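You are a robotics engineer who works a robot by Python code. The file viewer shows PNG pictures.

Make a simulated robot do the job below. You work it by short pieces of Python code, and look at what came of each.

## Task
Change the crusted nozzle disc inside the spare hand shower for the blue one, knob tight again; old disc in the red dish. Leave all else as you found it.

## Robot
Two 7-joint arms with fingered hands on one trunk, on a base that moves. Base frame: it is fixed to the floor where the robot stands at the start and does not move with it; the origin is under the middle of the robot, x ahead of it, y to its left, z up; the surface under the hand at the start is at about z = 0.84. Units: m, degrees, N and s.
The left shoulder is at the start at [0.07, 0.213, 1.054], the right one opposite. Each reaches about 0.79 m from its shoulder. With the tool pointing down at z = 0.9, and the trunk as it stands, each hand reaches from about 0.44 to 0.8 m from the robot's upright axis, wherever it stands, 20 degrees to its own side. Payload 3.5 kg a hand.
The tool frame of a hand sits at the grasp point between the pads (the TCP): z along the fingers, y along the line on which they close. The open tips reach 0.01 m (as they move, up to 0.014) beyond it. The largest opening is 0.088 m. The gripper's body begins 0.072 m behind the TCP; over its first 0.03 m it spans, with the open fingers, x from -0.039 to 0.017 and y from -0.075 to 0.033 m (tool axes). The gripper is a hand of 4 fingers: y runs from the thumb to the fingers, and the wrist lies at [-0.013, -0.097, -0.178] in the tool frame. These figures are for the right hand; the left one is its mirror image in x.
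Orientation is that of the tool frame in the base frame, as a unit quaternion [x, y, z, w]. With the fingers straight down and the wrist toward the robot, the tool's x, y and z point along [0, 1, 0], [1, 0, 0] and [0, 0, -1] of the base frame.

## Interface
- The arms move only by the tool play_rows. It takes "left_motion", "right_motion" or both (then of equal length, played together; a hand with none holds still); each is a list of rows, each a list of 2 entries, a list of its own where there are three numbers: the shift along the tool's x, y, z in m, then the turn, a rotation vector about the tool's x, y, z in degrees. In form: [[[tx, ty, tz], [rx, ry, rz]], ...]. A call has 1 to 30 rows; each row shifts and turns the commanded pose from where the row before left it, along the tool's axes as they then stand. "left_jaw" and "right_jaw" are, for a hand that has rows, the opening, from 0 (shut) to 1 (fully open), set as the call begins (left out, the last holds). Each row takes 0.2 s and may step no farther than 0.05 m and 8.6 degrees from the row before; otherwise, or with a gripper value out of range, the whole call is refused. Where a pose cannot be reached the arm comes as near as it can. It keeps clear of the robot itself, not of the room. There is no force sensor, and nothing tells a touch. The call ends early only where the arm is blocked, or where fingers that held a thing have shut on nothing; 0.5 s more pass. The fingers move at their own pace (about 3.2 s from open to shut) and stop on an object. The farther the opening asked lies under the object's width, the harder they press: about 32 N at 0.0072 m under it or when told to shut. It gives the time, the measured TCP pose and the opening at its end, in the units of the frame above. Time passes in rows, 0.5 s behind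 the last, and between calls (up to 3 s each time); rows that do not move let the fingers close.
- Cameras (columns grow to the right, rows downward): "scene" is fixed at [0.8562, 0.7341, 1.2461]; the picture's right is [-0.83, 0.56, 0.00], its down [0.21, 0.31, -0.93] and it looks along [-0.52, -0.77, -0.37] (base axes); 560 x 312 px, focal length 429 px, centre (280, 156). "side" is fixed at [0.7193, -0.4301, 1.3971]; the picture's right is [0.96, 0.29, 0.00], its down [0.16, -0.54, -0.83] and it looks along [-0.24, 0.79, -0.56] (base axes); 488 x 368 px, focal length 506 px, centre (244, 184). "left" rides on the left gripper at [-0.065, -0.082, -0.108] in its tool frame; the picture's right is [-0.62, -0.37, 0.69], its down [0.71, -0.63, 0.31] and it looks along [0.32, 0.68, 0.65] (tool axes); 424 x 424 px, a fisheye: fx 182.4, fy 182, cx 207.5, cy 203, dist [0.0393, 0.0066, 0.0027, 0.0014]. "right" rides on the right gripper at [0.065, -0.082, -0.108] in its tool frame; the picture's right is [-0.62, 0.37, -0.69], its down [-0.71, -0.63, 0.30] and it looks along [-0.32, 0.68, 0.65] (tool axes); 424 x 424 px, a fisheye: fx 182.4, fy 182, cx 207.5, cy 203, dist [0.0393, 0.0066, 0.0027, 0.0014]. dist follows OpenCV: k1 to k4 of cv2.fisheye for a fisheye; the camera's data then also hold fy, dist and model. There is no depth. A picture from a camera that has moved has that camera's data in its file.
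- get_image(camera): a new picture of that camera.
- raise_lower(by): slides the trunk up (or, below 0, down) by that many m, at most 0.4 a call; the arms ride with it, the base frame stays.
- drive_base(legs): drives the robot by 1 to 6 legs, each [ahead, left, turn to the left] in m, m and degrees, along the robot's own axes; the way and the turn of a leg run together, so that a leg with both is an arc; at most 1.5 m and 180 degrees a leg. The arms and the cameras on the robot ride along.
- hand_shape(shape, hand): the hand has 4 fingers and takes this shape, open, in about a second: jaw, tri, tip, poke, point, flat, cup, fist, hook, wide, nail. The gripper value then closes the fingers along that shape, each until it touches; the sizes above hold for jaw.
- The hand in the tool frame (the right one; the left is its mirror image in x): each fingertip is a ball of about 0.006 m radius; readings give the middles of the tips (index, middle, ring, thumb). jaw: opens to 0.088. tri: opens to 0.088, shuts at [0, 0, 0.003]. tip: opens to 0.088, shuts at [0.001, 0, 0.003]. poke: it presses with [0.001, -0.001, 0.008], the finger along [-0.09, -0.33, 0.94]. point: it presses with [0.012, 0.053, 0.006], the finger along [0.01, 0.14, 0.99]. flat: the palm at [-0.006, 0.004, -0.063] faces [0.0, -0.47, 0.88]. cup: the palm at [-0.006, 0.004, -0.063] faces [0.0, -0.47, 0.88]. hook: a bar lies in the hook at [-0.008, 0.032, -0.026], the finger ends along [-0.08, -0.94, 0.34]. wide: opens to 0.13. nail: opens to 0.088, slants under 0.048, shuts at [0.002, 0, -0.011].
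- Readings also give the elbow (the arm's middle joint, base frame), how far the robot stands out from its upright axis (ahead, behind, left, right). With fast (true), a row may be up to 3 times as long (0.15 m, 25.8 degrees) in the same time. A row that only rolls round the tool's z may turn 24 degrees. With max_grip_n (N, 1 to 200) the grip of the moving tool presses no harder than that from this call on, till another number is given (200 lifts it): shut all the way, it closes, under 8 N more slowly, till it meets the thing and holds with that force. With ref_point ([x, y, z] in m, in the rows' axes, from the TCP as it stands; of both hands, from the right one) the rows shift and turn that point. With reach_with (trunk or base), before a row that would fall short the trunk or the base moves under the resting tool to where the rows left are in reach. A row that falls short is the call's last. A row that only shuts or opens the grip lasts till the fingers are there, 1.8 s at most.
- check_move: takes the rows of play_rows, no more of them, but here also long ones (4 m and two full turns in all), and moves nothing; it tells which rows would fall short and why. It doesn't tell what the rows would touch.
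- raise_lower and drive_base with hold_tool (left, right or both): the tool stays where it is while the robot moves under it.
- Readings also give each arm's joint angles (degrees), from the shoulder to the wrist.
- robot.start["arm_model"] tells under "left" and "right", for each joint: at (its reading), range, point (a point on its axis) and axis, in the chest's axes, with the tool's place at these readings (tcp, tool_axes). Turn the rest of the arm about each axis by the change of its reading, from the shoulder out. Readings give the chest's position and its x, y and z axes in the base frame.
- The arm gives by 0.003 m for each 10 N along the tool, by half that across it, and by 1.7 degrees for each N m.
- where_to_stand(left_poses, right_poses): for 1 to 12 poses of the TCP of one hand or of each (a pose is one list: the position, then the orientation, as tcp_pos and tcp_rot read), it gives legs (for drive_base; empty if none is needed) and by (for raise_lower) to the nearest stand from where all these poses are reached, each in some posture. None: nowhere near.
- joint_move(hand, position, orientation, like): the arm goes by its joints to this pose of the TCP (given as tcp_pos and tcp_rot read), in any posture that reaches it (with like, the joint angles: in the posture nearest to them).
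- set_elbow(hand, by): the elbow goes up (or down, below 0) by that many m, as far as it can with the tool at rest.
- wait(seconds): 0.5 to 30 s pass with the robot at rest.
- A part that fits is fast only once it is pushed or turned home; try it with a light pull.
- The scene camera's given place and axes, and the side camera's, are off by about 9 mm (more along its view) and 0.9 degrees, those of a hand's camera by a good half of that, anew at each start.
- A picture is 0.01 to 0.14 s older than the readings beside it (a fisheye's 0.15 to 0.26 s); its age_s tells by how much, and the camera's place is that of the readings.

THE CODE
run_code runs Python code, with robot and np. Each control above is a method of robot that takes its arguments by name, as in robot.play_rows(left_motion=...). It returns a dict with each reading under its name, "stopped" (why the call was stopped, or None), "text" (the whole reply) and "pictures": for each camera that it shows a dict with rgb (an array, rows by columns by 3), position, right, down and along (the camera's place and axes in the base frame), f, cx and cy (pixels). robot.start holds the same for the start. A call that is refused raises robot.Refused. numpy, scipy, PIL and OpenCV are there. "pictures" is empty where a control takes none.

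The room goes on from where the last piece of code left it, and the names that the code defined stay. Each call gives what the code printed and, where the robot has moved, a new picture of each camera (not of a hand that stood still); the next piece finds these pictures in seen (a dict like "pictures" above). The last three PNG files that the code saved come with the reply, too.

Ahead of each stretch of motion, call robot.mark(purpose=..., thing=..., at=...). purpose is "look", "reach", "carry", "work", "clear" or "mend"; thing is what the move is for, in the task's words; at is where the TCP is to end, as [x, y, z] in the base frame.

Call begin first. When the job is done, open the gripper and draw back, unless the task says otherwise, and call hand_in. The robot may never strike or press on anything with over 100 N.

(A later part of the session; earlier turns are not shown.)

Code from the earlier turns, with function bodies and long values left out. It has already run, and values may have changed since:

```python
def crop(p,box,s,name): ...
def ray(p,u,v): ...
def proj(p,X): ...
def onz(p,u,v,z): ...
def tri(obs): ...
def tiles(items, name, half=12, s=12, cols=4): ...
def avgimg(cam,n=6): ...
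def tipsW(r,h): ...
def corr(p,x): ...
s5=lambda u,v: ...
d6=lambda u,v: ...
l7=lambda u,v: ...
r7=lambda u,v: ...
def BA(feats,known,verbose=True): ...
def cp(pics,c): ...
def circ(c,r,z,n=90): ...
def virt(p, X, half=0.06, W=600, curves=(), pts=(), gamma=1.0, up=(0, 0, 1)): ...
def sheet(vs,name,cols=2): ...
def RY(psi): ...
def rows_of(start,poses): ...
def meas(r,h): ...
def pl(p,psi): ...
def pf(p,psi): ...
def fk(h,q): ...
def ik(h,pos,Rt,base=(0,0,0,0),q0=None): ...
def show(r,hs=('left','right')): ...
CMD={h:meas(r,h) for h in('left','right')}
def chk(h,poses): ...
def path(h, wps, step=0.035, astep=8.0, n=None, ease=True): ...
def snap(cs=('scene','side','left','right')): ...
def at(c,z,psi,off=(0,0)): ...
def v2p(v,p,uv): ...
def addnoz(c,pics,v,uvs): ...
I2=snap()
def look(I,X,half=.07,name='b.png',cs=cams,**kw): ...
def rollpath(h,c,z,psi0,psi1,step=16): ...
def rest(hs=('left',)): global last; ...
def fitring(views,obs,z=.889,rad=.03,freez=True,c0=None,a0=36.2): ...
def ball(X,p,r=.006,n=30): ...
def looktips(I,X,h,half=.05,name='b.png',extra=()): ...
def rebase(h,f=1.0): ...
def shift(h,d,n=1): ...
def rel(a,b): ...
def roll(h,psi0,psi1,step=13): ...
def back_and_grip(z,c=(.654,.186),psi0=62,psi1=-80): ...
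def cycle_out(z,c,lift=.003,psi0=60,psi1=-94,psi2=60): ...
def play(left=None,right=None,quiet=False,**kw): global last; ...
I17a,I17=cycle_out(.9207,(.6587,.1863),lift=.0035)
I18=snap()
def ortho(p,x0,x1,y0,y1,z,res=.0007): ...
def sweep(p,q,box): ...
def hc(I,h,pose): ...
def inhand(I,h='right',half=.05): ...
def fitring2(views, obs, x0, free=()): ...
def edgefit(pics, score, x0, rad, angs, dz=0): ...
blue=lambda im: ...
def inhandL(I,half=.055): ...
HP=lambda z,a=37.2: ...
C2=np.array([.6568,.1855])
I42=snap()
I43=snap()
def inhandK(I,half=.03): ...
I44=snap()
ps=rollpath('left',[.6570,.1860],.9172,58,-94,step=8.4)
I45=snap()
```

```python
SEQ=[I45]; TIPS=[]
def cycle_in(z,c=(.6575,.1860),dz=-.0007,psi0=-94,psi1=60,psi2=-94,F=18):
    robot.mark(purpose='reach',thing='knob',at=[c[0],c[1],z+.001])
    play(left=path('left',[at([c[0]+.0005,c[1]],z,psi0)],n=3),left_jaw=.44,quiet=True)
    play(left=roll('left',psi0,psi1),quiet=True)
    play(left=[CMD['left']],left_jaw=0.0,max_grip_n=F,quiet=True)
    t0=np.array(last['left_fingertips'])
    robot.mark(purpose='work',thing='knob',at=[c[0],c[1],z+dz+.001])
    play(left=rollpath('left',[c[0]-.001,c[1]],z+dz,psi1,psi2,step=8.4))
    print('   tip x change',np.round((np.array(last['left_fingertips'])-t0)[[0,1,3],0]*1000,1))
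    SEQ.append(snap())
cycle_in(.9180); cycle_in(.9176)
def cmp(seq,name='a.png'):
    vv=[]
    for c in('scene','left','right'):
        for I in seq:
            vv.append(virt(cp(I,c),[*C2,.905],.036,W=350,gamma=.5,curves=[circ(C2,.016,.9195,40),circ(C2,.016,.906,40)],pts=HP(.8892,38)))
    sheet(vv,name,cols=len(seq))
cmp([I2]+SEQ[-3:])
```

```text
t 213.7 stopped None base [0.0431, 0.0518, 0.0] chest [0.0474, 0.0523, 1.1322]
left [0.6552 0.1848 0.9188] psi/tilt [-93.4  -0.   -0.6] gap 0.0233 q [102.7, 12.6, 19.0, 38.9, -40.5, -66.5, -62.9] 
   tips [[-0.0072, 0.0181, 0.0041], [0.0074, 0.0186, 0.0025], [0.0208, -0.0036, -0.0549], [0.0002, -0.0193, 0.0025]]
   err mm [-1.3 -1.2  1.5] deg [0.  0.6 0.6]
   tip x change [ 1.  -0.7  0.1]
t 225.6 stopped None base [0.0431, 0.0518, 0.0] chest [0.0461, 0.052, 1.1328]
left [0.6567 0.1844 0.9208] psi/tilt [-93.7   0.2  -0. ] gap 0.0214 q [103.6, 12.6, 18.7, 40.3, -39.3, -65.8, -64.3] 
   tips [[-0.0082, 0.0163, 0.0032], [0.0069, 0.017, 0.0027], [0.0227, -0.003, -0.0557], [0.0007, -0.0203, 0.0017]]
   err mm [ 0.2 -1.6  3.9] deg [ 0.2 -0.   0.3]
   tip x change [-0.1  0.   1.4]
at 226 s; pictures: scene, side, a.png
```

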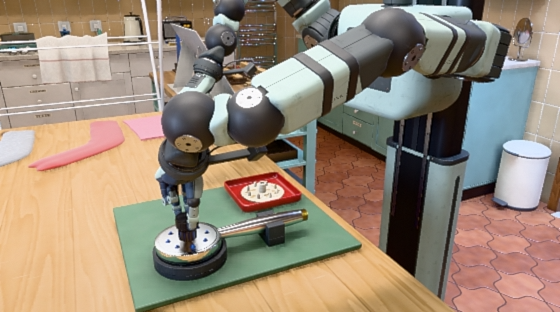

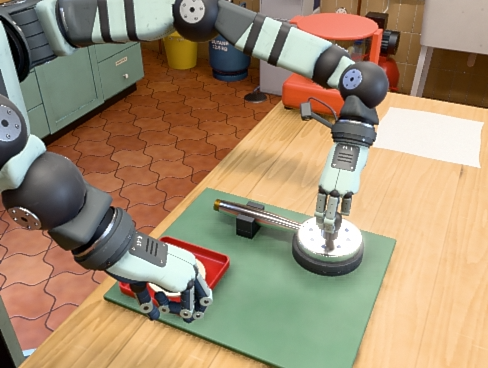

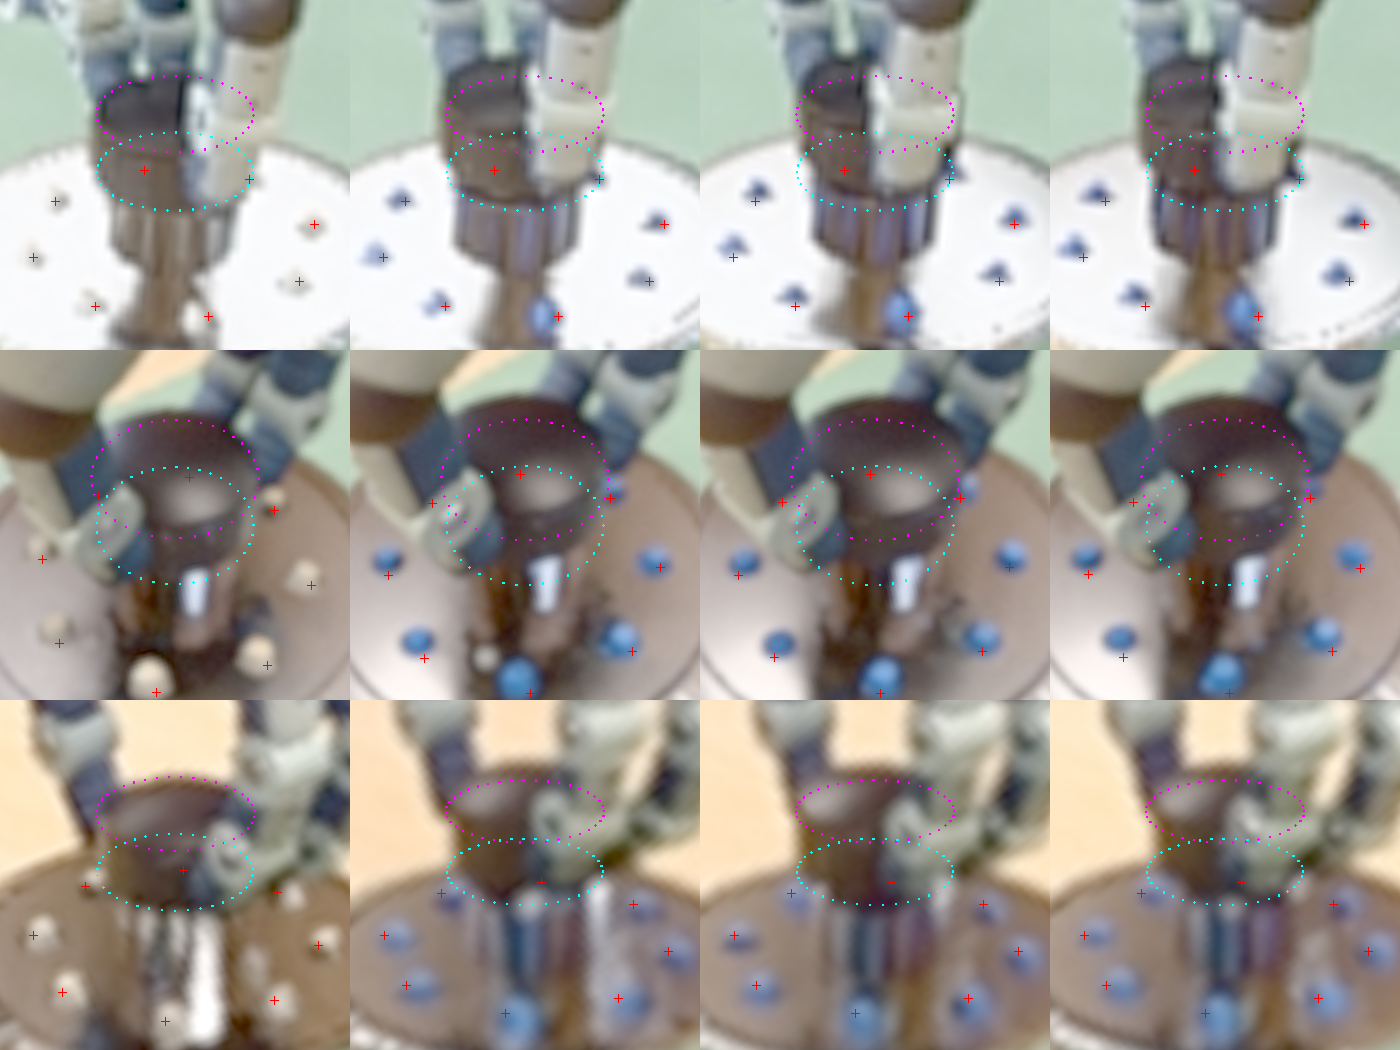

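```python
for z in(.9178,.9174,.9170,.9166): cycle_in(z,c=(.6573,.1868),dz=-.0016)
cmp(SEQ[-4:])
```

```text
t 236.7 stopped None base [0.0431, 0.0518, 0.0] chest [0.0472, 0.0521, 1.1337]
left [0.655  0.1868 0.9201] psi/tilt [-94.4  -0.1   0.2] gap 0.021 q [103.0, 12.9, 18.6, 39.6, -40.9, -66.0, -63.9] 
   tips [[-0.0072, 0.0186, 0.0039], [0.0092, 0.0164, 0.0034], [0.0207, -0.0042, -0.0548], [0.0026, -0.0189, 0.0012]]
   err mm [-1.3  0.   3.9] deg [-0.1 -0.2 -0.4]
   tip x change [0.  1.  1.8]
t 248.8 stopped None base [0.0431, 0.0518, 0.0] chest [0.0456, 0.052, 1.1314]
left [0.6547 0.1874 0.9197] psi/tilt [-94.1   0.1   0.3] gap 0.0235 q [103.9, 13.0, 18.4, 41.2, -39.1, -65.3, -65.5] 
   tips [[-0.0077, 0.0169, 0.0029], [0.0081, 0.018, 0.003], [0.0203, -0.004, -0.0548], [0.001, -0.0195, 0.0027]]
   err mm [-1.6  0.6  3.9] deg [ 0.1 -0.3 -0.1]
   tip x change [-0.3  0.9  1.2]
t 261.1 stopped None base [0.0431, 0.0518, 0.0] chest [0.0475, 0.0528, 1.1316]
left [0.6559 0.1861 0.92  ] psi/tilt [-93.9   0.    0.2] gap 0.0237 q [103.5, 12.9, 18.4, 40.2, -40.6, -65.8, -63.9] 
   tips [[-0.0072, 0.0188, 0.0034], [0.0082, 0.0182, 0.0033], [0.0214, -0.004, -0.0558], [-0.0001, -0.0186, 0.0021]]
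   err mm [-0.4 -0.7  4.6] deg [-0.  -0.2  0.1]
   tip x change [0.  0.3 0. ]
t 273.2 stopped None base [0.0431, 0.0518, 0.0] chest [0.0455, 0.053, 1.1333]
left [0.6541 0.1862 0.9179] psi/tilt [-94.4   0.1   0.1] gap 0.0239 q [103.6, 13.0, 18.7, 40.9, -38.9, -65.8, -65.7] 
   tips [[-0.0068, 0.0169, 0.0032], [0.0078, 0.0176, 0.0031], [0.0209, -0.0028, -0.055], [0.0013, -0.02, 0.0025]]
   err mm [-2.2 -0.6  2.9] deg [ 0.1 -0.1 -0.4]
   tip x change [1.  0.  3.5]
at 273 s; pictures: scene, side, a.png
```

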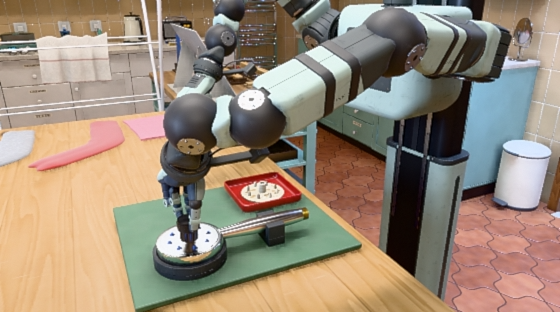

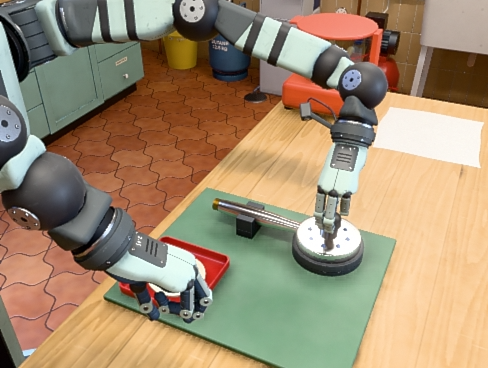

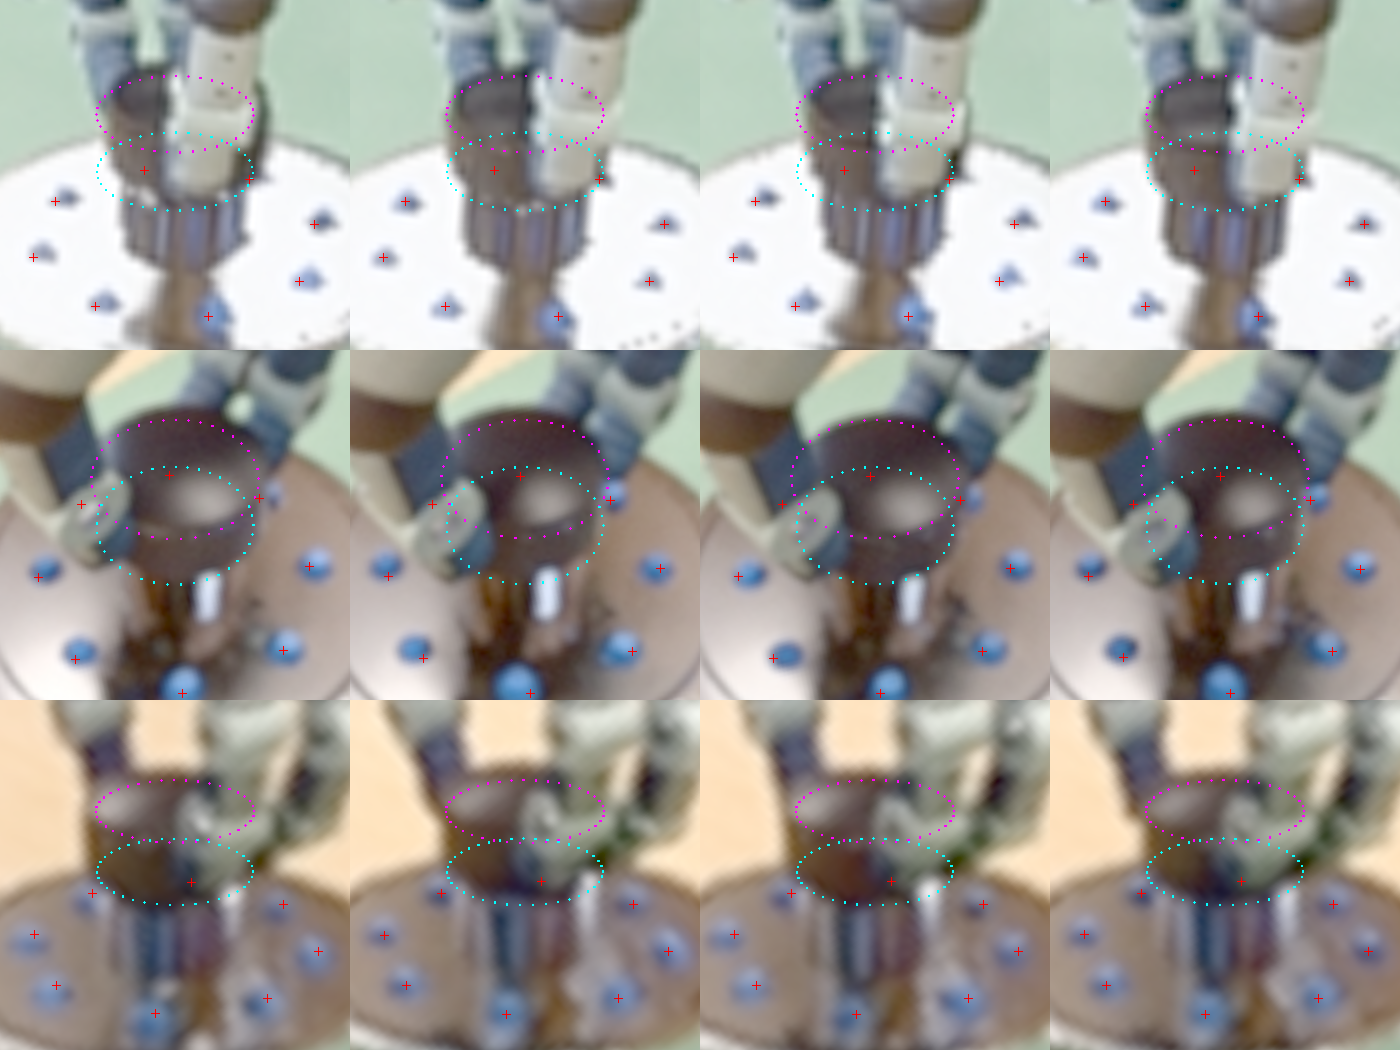

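```python
for z in(.9155,.9151): cycle_in(z,c=(.6578,.1866),dz=-.001)
cmp([I2]+SEQ[-3:])
```

```text
t 285.0 stopped None base [0.0431, 0.0518, 0.0] chest [0.0469, 0.0521, 1.1329]
left [0.6552 0.1859 0.9163] psi/tilt [-94.2  -0.1   0. ] gap 0.0248 q [102.8, 13.1, 19.2, 39.8, -39.5, -66.4, -65.3] 
   tips [[-0.0069, 0.0193, 0.0033], [0.0087, 0.0191, 0.0033], [0.0212, -0.0042, -0.0553], [0.0011, -0.0188, 0.0025]]
   err mm [-1.6 -0.7  1.8] deg [-0.1  0.  -0.2]
   tip x change [0.3 2.4 0.7]
t 297.1 stopped None base [0.0431, 0.0518, 0.0] chest [0.0453, 0.0531, 1.132]
left [0.6542 0.1856 0.9164] psi/tilt [-94.5   0.2   0.1] gap 0.0233 q [103.2, 12.9, 19.0, 40.7, -38.3, -66.0, -66.3] 
   tips [[-0.0076, 0.0165, 0.0024], [0.0083, 0.0171, 0.0028], [0.0214, -0.004, -0.0551], [0.0001, -0.0195, 0.002]]
   err mm [-2.6 -1.   2.3] deg [ 0.2 -0.1 -0.5]
   tip x change [0.6 0.1 1. ]
at 297 s; pictures: scene, side, a.png
```

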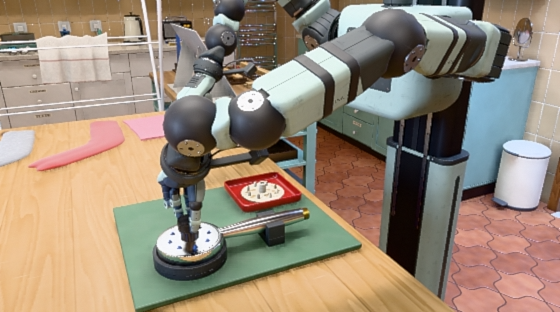

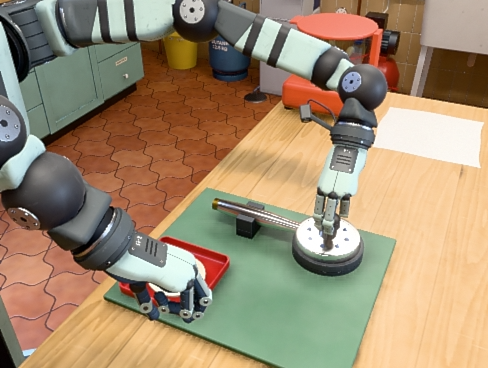

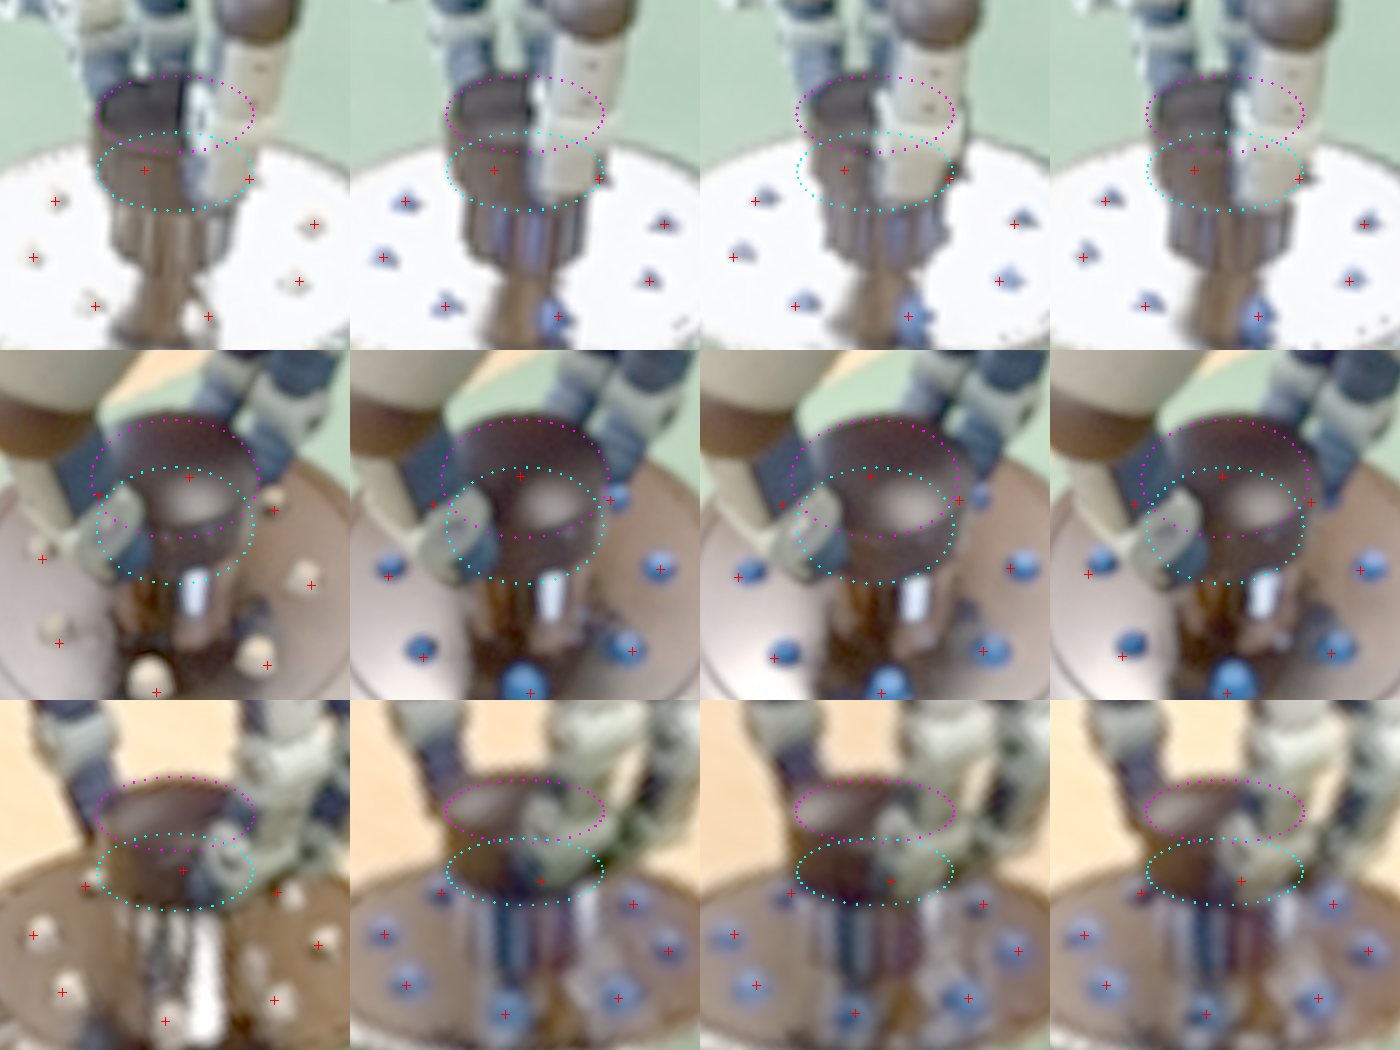

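```python
c=(.658,.1866); z=.9148
robot.mark(purpose='reach',thing='knob',at=[.6565,.1855,.916])
play(left=path('left',[at(c,z,-94)],n=3),left_jaw=.44,quiet=True)
play(left=roll('left',-94,55),quiet=True)
play(left=[CMD['left']],left_jaw=0.0,max_grip_n=28)
T=[snap()]
robot.mark(purpose='work',thing='knob',at=[.6565,.1855,.916])
play(left=rollpath('left',c,z-.0003,55,5,step=8.4))
T.append(snap())
def cmp2(seq):
    vv=[]
    for I in seq: vv.append(virt(hc(I,'left',CMD['left']),CMD['left'][0]-[0,0,.003],.04,W=400,gamma=.55,curves=[circ(CMD['left'][0],.016,CMD['left'][0][2]+.004)]))
    for I in seq: vv.append(virt(cp(I,'side'),[.59,.195,.89],.135,W=400,gamma=.7,pts=HP(.8892,38)+[[.468,.2138,.882]]))
    for I in seq: vv.append(virt(cp(I,'scene'),[*C2,.905],.04,W=400,gamma=.6,pts=HP(.8892,38),curves=[circ(C2,.016,.9195,40),circ(C2,.016,.906,40)]))
    sheet(vv,'a.png',cols=len(seq))
cmp2(T)
```

```text
t 305.2 stopped None base [0.0431, 0.0518, 0.0] chest [0.0469, 0.0521, 1.1336]
left [0.6547 0.1847 0.9164] psi/tilt [54.5 -0.1 -0.1] gap 0.0217 q [120.6, -16.5, 19.3, 69.8, 52.1, -27.0, 43.4] 
   tips [[-0.0078, 0.0175, 0.0032], [0.0086, 0.018, 0.0028], [0.0207, -0.0044, -0.0541], [-0.0006, -0.0193, 0.002]]
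   err mm [-3.3 -1.9  1.6] deg [ 0.1 -0.1 -0.5]
t 307.5 stopped None base [0.0431, 0.0518, 0.0] chest [0.0465, 0.0523, 1.1336]
left [0.6546 0.1849 0.9163] psi/tilt [ 4.5 -0.1  0.2] gap 0.0213 q [130.4, -2.1, 15.6, 92.0, 18.4, -1.4, 6.1] 
   tips [[-0.0078, 0.0175, 0.0032], [0.0086, 0.018, 0.0028], [0.0215, -0.0041, -0.0549], [0.0, -0.0194, 0.002]]
   err mm [-3.4 -1.7  1.8] deg [ 0.2 -0.1 -0.5]
at 308 s; pictures: scene, left, side, a.png
```

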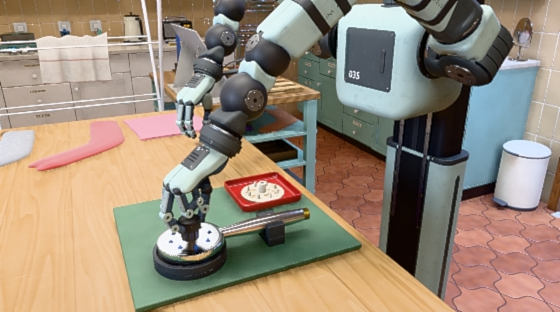

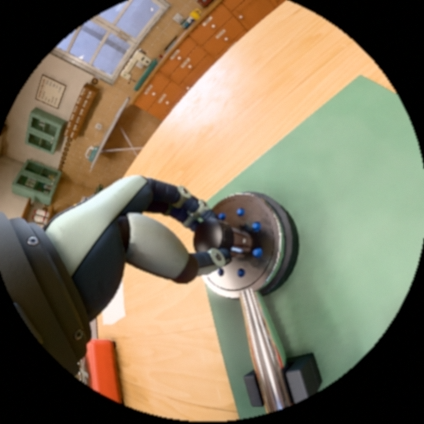

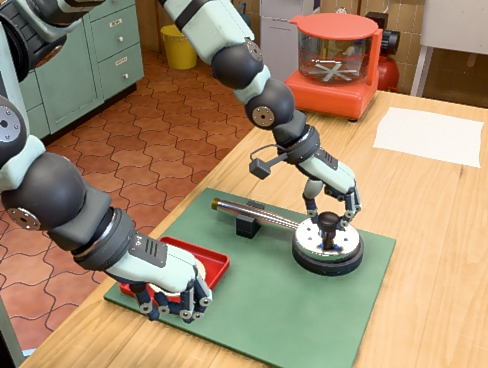

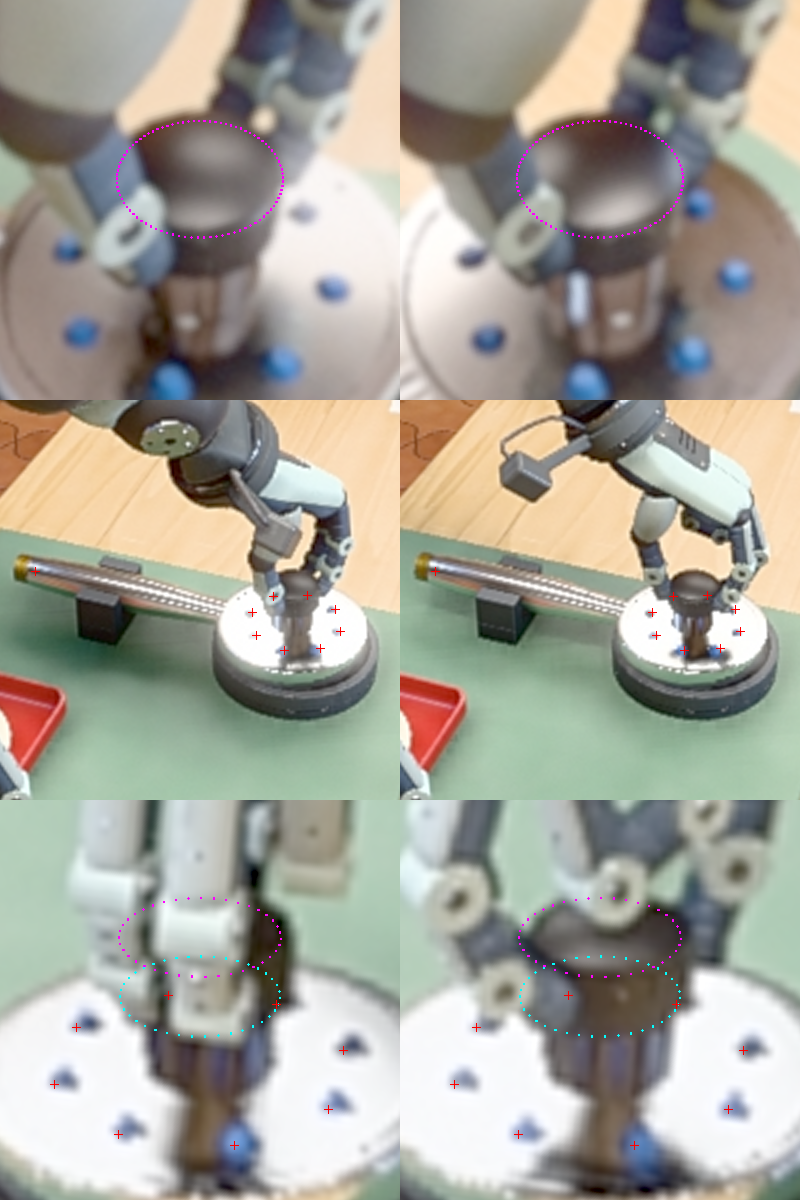

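```python
c=(.6598,.1870)
play(left=rollpath('left',c,z-.0005,5,-30,step=8.4))
T.append(snap()); cmp2(T[-3:])
```

```text
t 309.1 stopped None base [0.0431, 0.0518, 0.0] chest [0.0445, 0.0525, 1.1321]
left [0.6556 0.1873 0.9134] psi/tilt [-30.4   0.    0. ] gap 0.0209 q [128.1, 6.9, 8.9, 87.5, -8.2, -9.2, -29.8] 
   tips [[-0.0068, 0.0185, 0.0028], [0.0086, 0.018, 0.0028], [0.0215, -0.0041, -0.0549], [0.0, -0.0194, 0.002]]
   err mm [-4.2  0.3 -0.9] deg [ 0.   0.  -0.4]
at 309 s; pictures: scene, left, side, a.png
```

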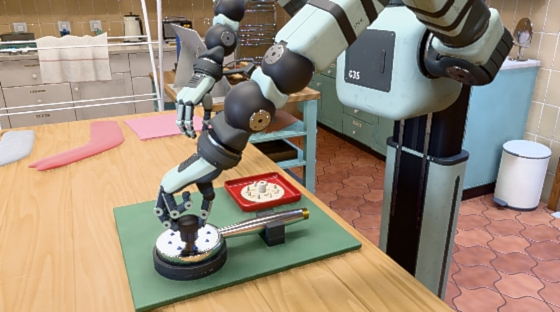

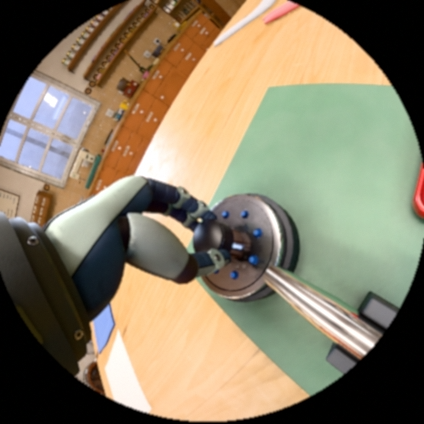

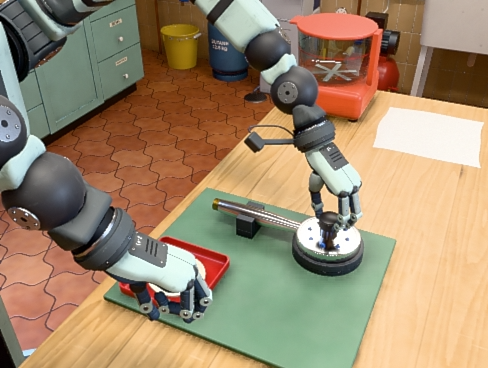

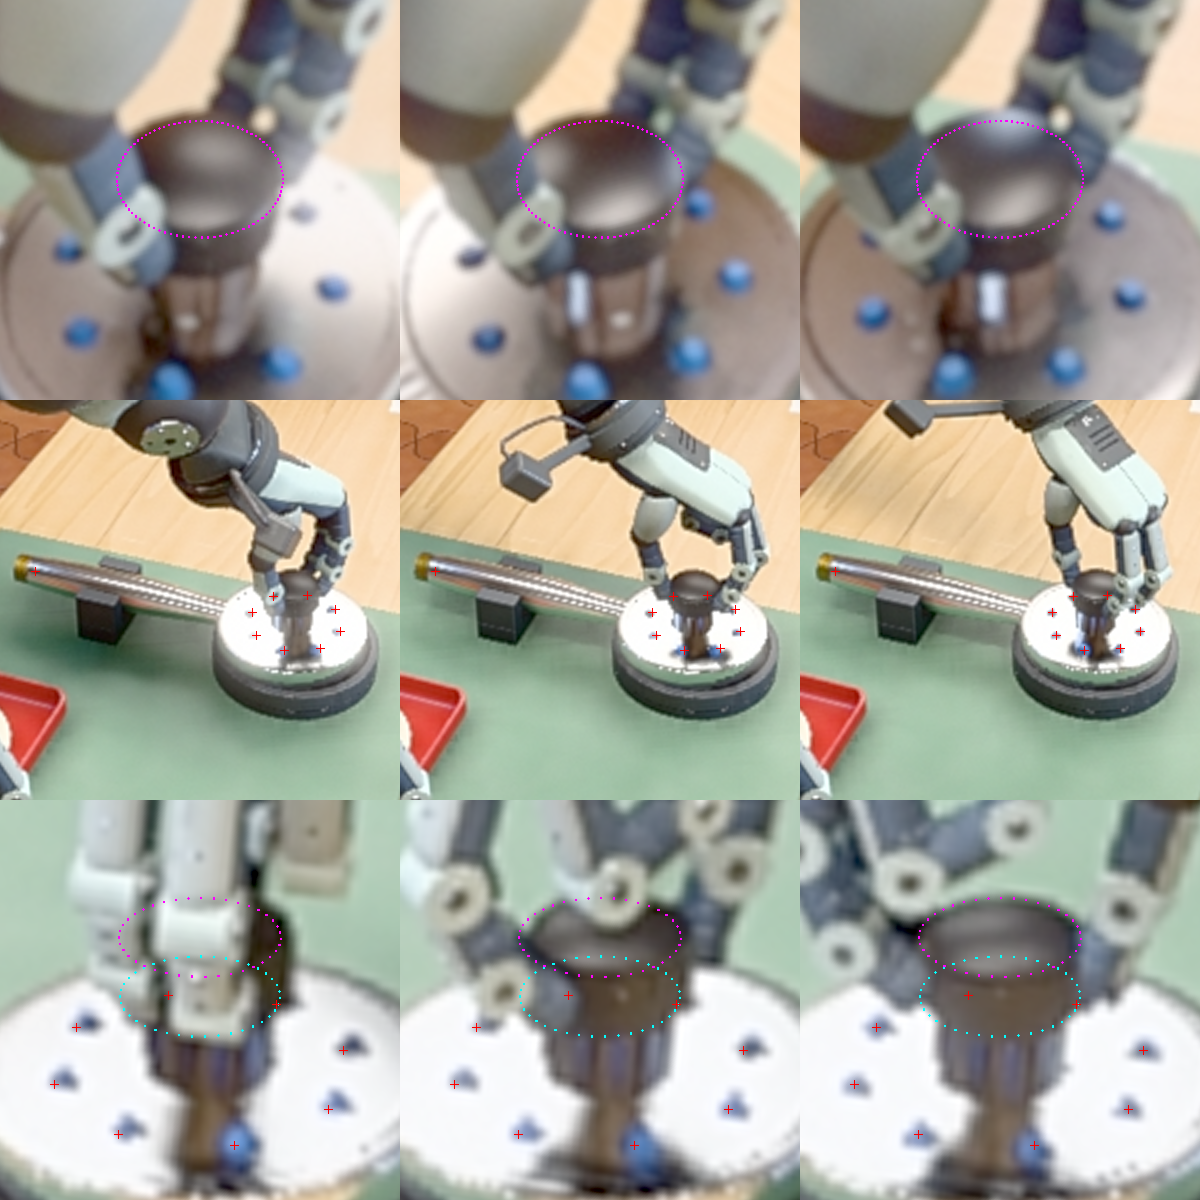

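```python
play(left=rollpath('left',c,z-.0005,-30,-60,step=8.4))
T.append(snap()); cmp2(T[-3:])
```

```text
t 310.5 stopped None base [0.0431, 0.0518, 0.0] chest [0.0445, 0.0524, 1.1321]
left [0.6567 0.185  0.9151] psi/tilt [-60.2  -0.1   0.1] gap 0.0209 q [120.3, 10.8, 6.9, 72.2, -26.2, -29.9, -50.8] 
   tips [[-0.0068, 0.0185, 0.0028], [0.0088, 0.0166, 0.0034], [0.0215, -0.0041, -0.0549], [-0.0024, -0.0197, 0.002]]
   err mm [-3.1 -2.   0.8] deg [-0.1 -0.1 -0.2]
at 310 s; pictures: scene, left, side, a.png
```

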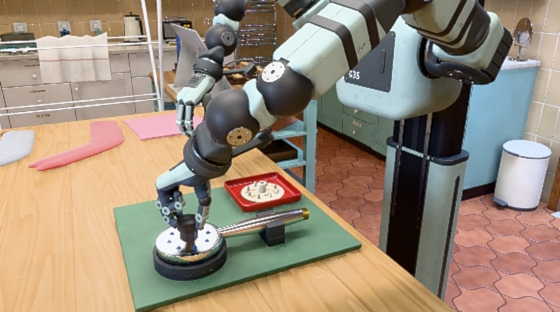

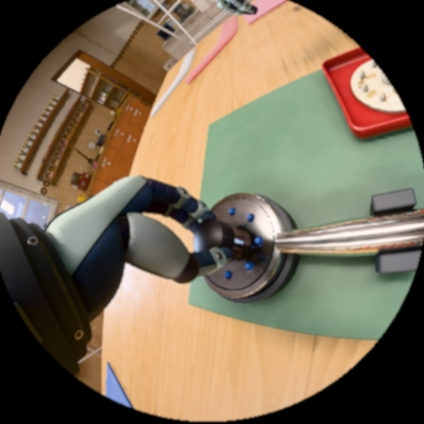

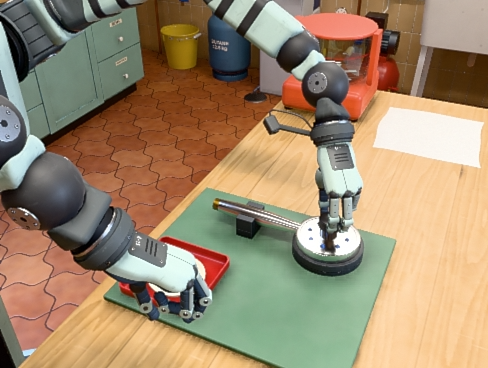

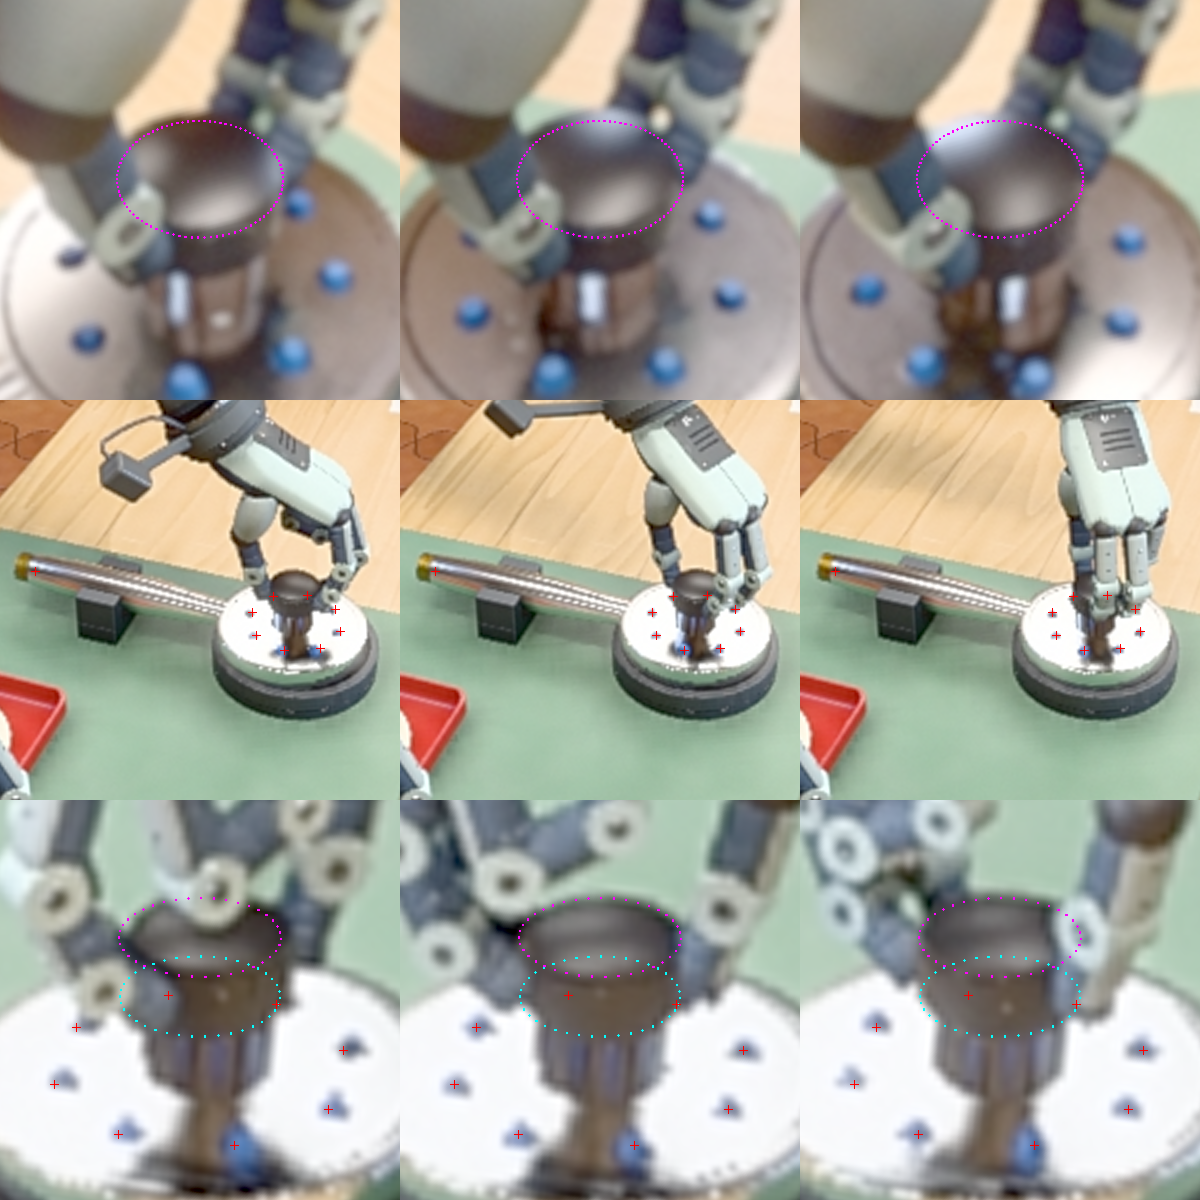

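```python
play(left=rollpath('left',(.6592,.1872),z-.0005,-60,-80,step=7))
T.append(snap()); cmp2(T[-3:])
```

```text
t 311.7 stopped None base [0.0431, 0.0518, 0.0] chest [0.045, 0.0523, 1.1321]
left [0.6574 0.186  0.9174] psi/tilt [-79.8  -0.2  -0.2] gap 0.0208 q [111.6, 12.4, 10.5, 55.6, -35.9, -48.7, -58.7] 
   tips [[-0.0057, 0.0182, 0.0026], [0.0103, 0.017, 0.0035], [0.0215, -0.0041, -0.0549], [-0.0023, -0.0193, 0.0017]]
   err mm [-1.8 -1.2  3.1] deg [-0.2  0.2  0.2]
at 312 s; pictures: scene, left, side, a.png
```

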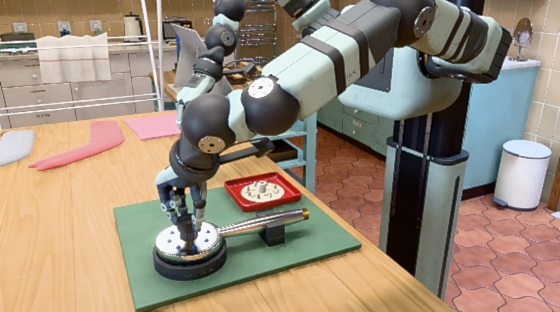

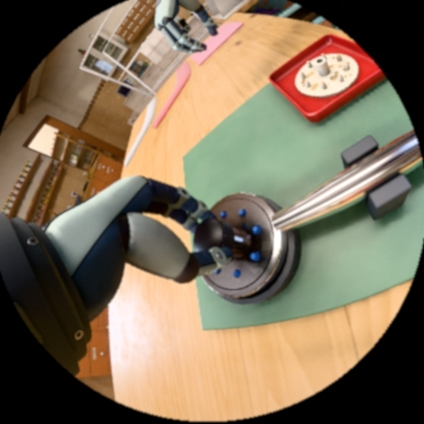

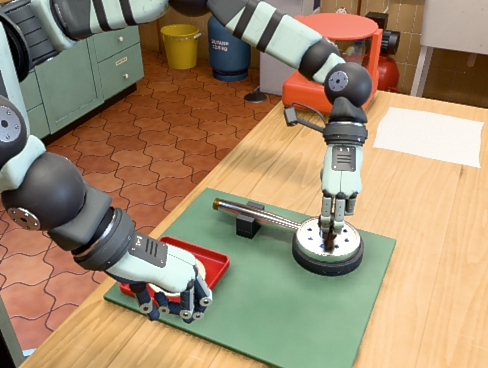

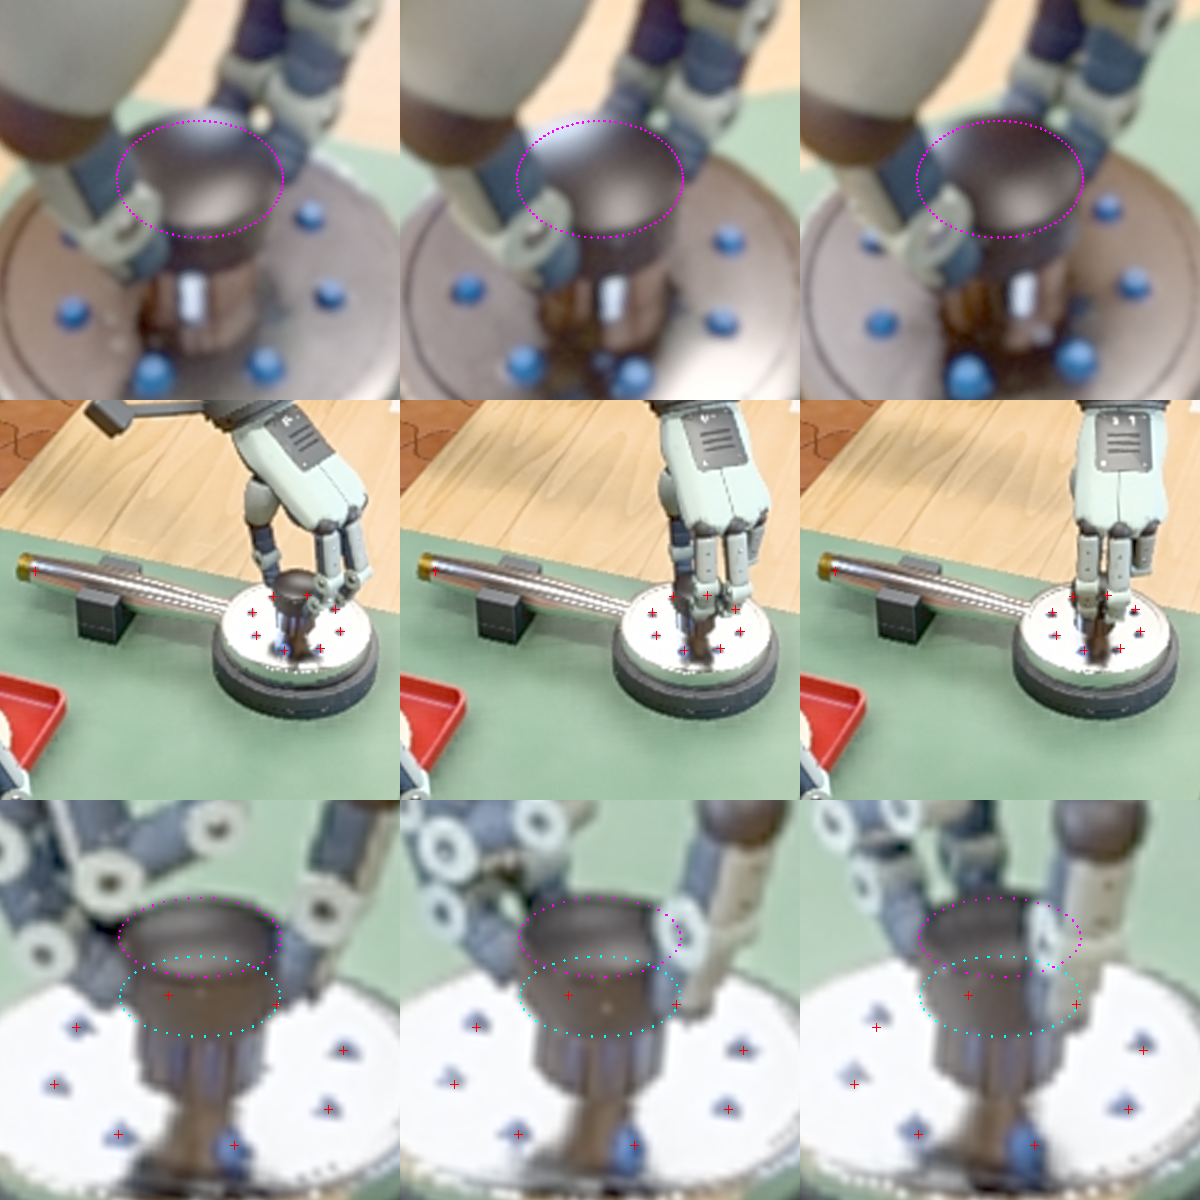

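```python
ps=rollpath('left',(.6590,.1878),z-.0015,-80,-97,step=6); print(chk('left',ps))
play(left=ps)
T.append(snap()); cmp2(T[-3:])
```

```text
every row is in reach
t 312.8 stopped None base [0.0431, 0.0518, 0.0] chest [0.0442, 0.0521, 1.1321]
left [0.6582 0.1856 0.9151] psi/tilt [-96.4  -0.1  -0.2] gap 0.0217 q [99.6, 12.5, 23.0, 34.3, -37.9, -71.3, -67.2] 
   tips [[-0.0062, 0.0189, 0.0026], [0.0103, 0.017, 0.0035], [0.0215, -0.0041, -0.0549], [-0.003, -0.0178, 0.0023]]
   err mm [-0.8 -2.2  1.8] deg [-0.1  0.2  0.6]
at 313 s; pictures: scene, left, side, a.png
```

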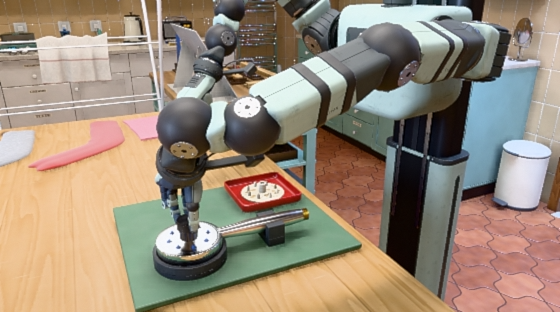

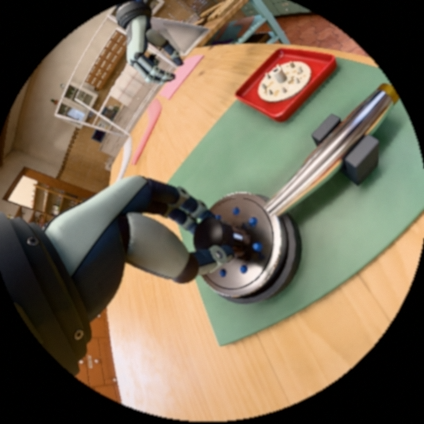

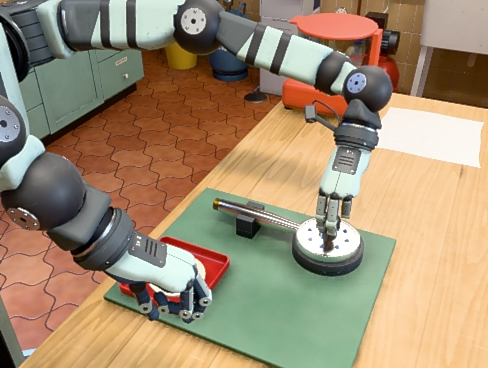

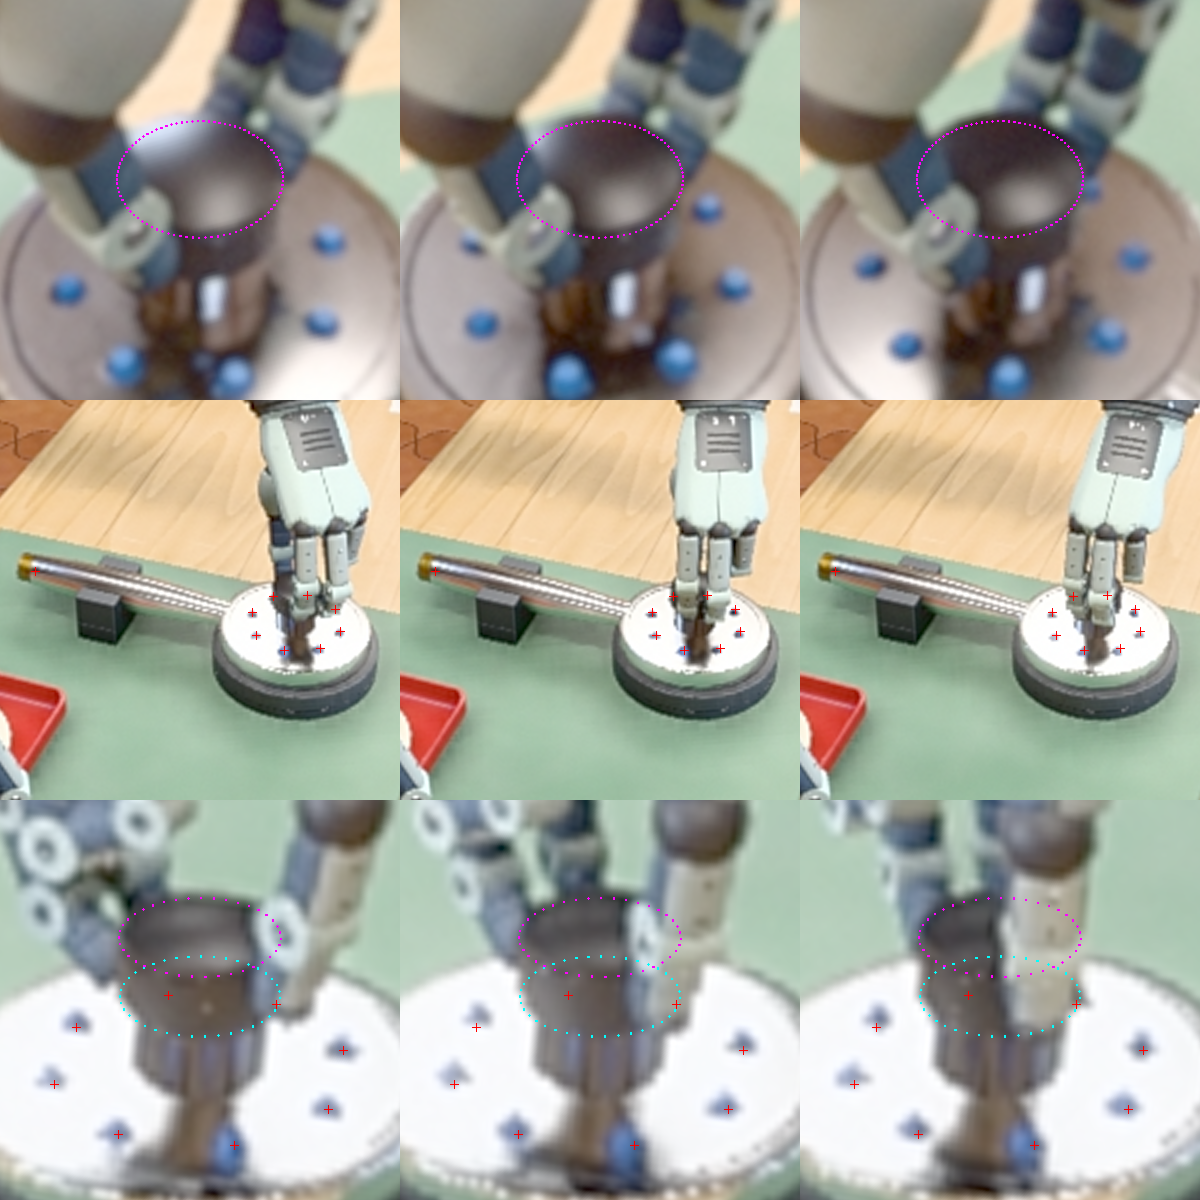

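```python
robot.mark(purpose='reach',thing='knob',at=[.657,.185,.916])
play(left=[CMD['left']],left_jaw=.44)
c=(.6588,.1862)
play(left=rollpath('left',c,.9142,-97,-15,step=8.4))
play(left=[CMD['left']],left_jaw=0.0,max_grip_n=30)
T=[snap()]
robot.mark(purpose='work',thing='knob',at=[.657,.185,.916])
play(left=rollpath('left',c,.914,-15,-37,step=7))
T.append(snap()); cmp2(T)
```

```text
t 315.0 stopped None base [0.0431, 0.0518, 0.0] chest [0.0448, 0.0527, 1.1321]
left [0.6564 0.1858 0.9149] psi/tilt [-97.3   0.1  -0.2] gap 0.04 q [99.6, 12.4, 23.0, 34.3, -38.1, -71.7, -67.7] 
   tips [[-0.007, 0.0259, 0.0033], [0.0078, 0.0262, 0.0035], [0.0206, -0.0067, -0.0467], [0.0, -0.0262, 0.0026]]
   err mm [-2.6 -2.   1.6] deg [ 0.1  0.2 -0.3]
t 318.4 stopped None base [0.0431, 0.0518, 0.0] chest [0.0455, 0.052, 1.1321]
left [0.6558 0.1838 0.9163] psi/tilt [-15.7  -0.2  -0.1] gap 0.04 q [130.2, 2.5, 10.3, 91.1, 1.0, -3.2, -14.4] 
   tips [[-0.007, 0.0259, 0.0033], [0.0078, 0.0262, 0.0035], [0.0206, -0.0067, -0.0467], [0.0, -0.0262, 0.0026]]
   err mm [-3.  -2.4  2.1] deg [-0.2 -0.1 -0.7]
t 319.9 stopped None base [0.0431, 0.0518, 0.0] chest [0.0457, 0.0523, 1.1321]
left [0.6562 0.1841 0.9162] psi/tilt [-15.7  -0.2   0. ] gap 0.0233 q [130.1, 2.5, 10.3, 91.1, 1.1, -3.1, -14.4] 
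   tips [[-0.007, 0.0177, 0.003], [0.0074, 0.0174, 0.0031], [0.0211, -0.0057, -0.0505], [-0.0008, -0.0196, 0.0022]]
   err mm [-2.6 -2.1  2. ] deg [-0.  -0.2 -0.7]
t 321.4 stopped None base [0.0432, 0.0518, 0.0] chest [0.0464, 0.0526, 1.1313]
left [0.6569 0.1879 0.916 ] psi/tilt [-36.8  -0.3   0.4] gap 0.0212 q [127.4, 6.9, 6.7, 85.4, -13.7, -12.1, -34.3] 
   tips [[-0.006, 0.0206, 0.0033], [0.0105, 0.0136, 0.0027], [0.0207, -0.0046, -0.0554], [-0.0087, -0.0169, 0.0018]]
   err mm [-1.9  1.7  2. ] deg [ 0.1 -0.5  0.2]
at 321 s; pictures: scene, left, side, a.png
```

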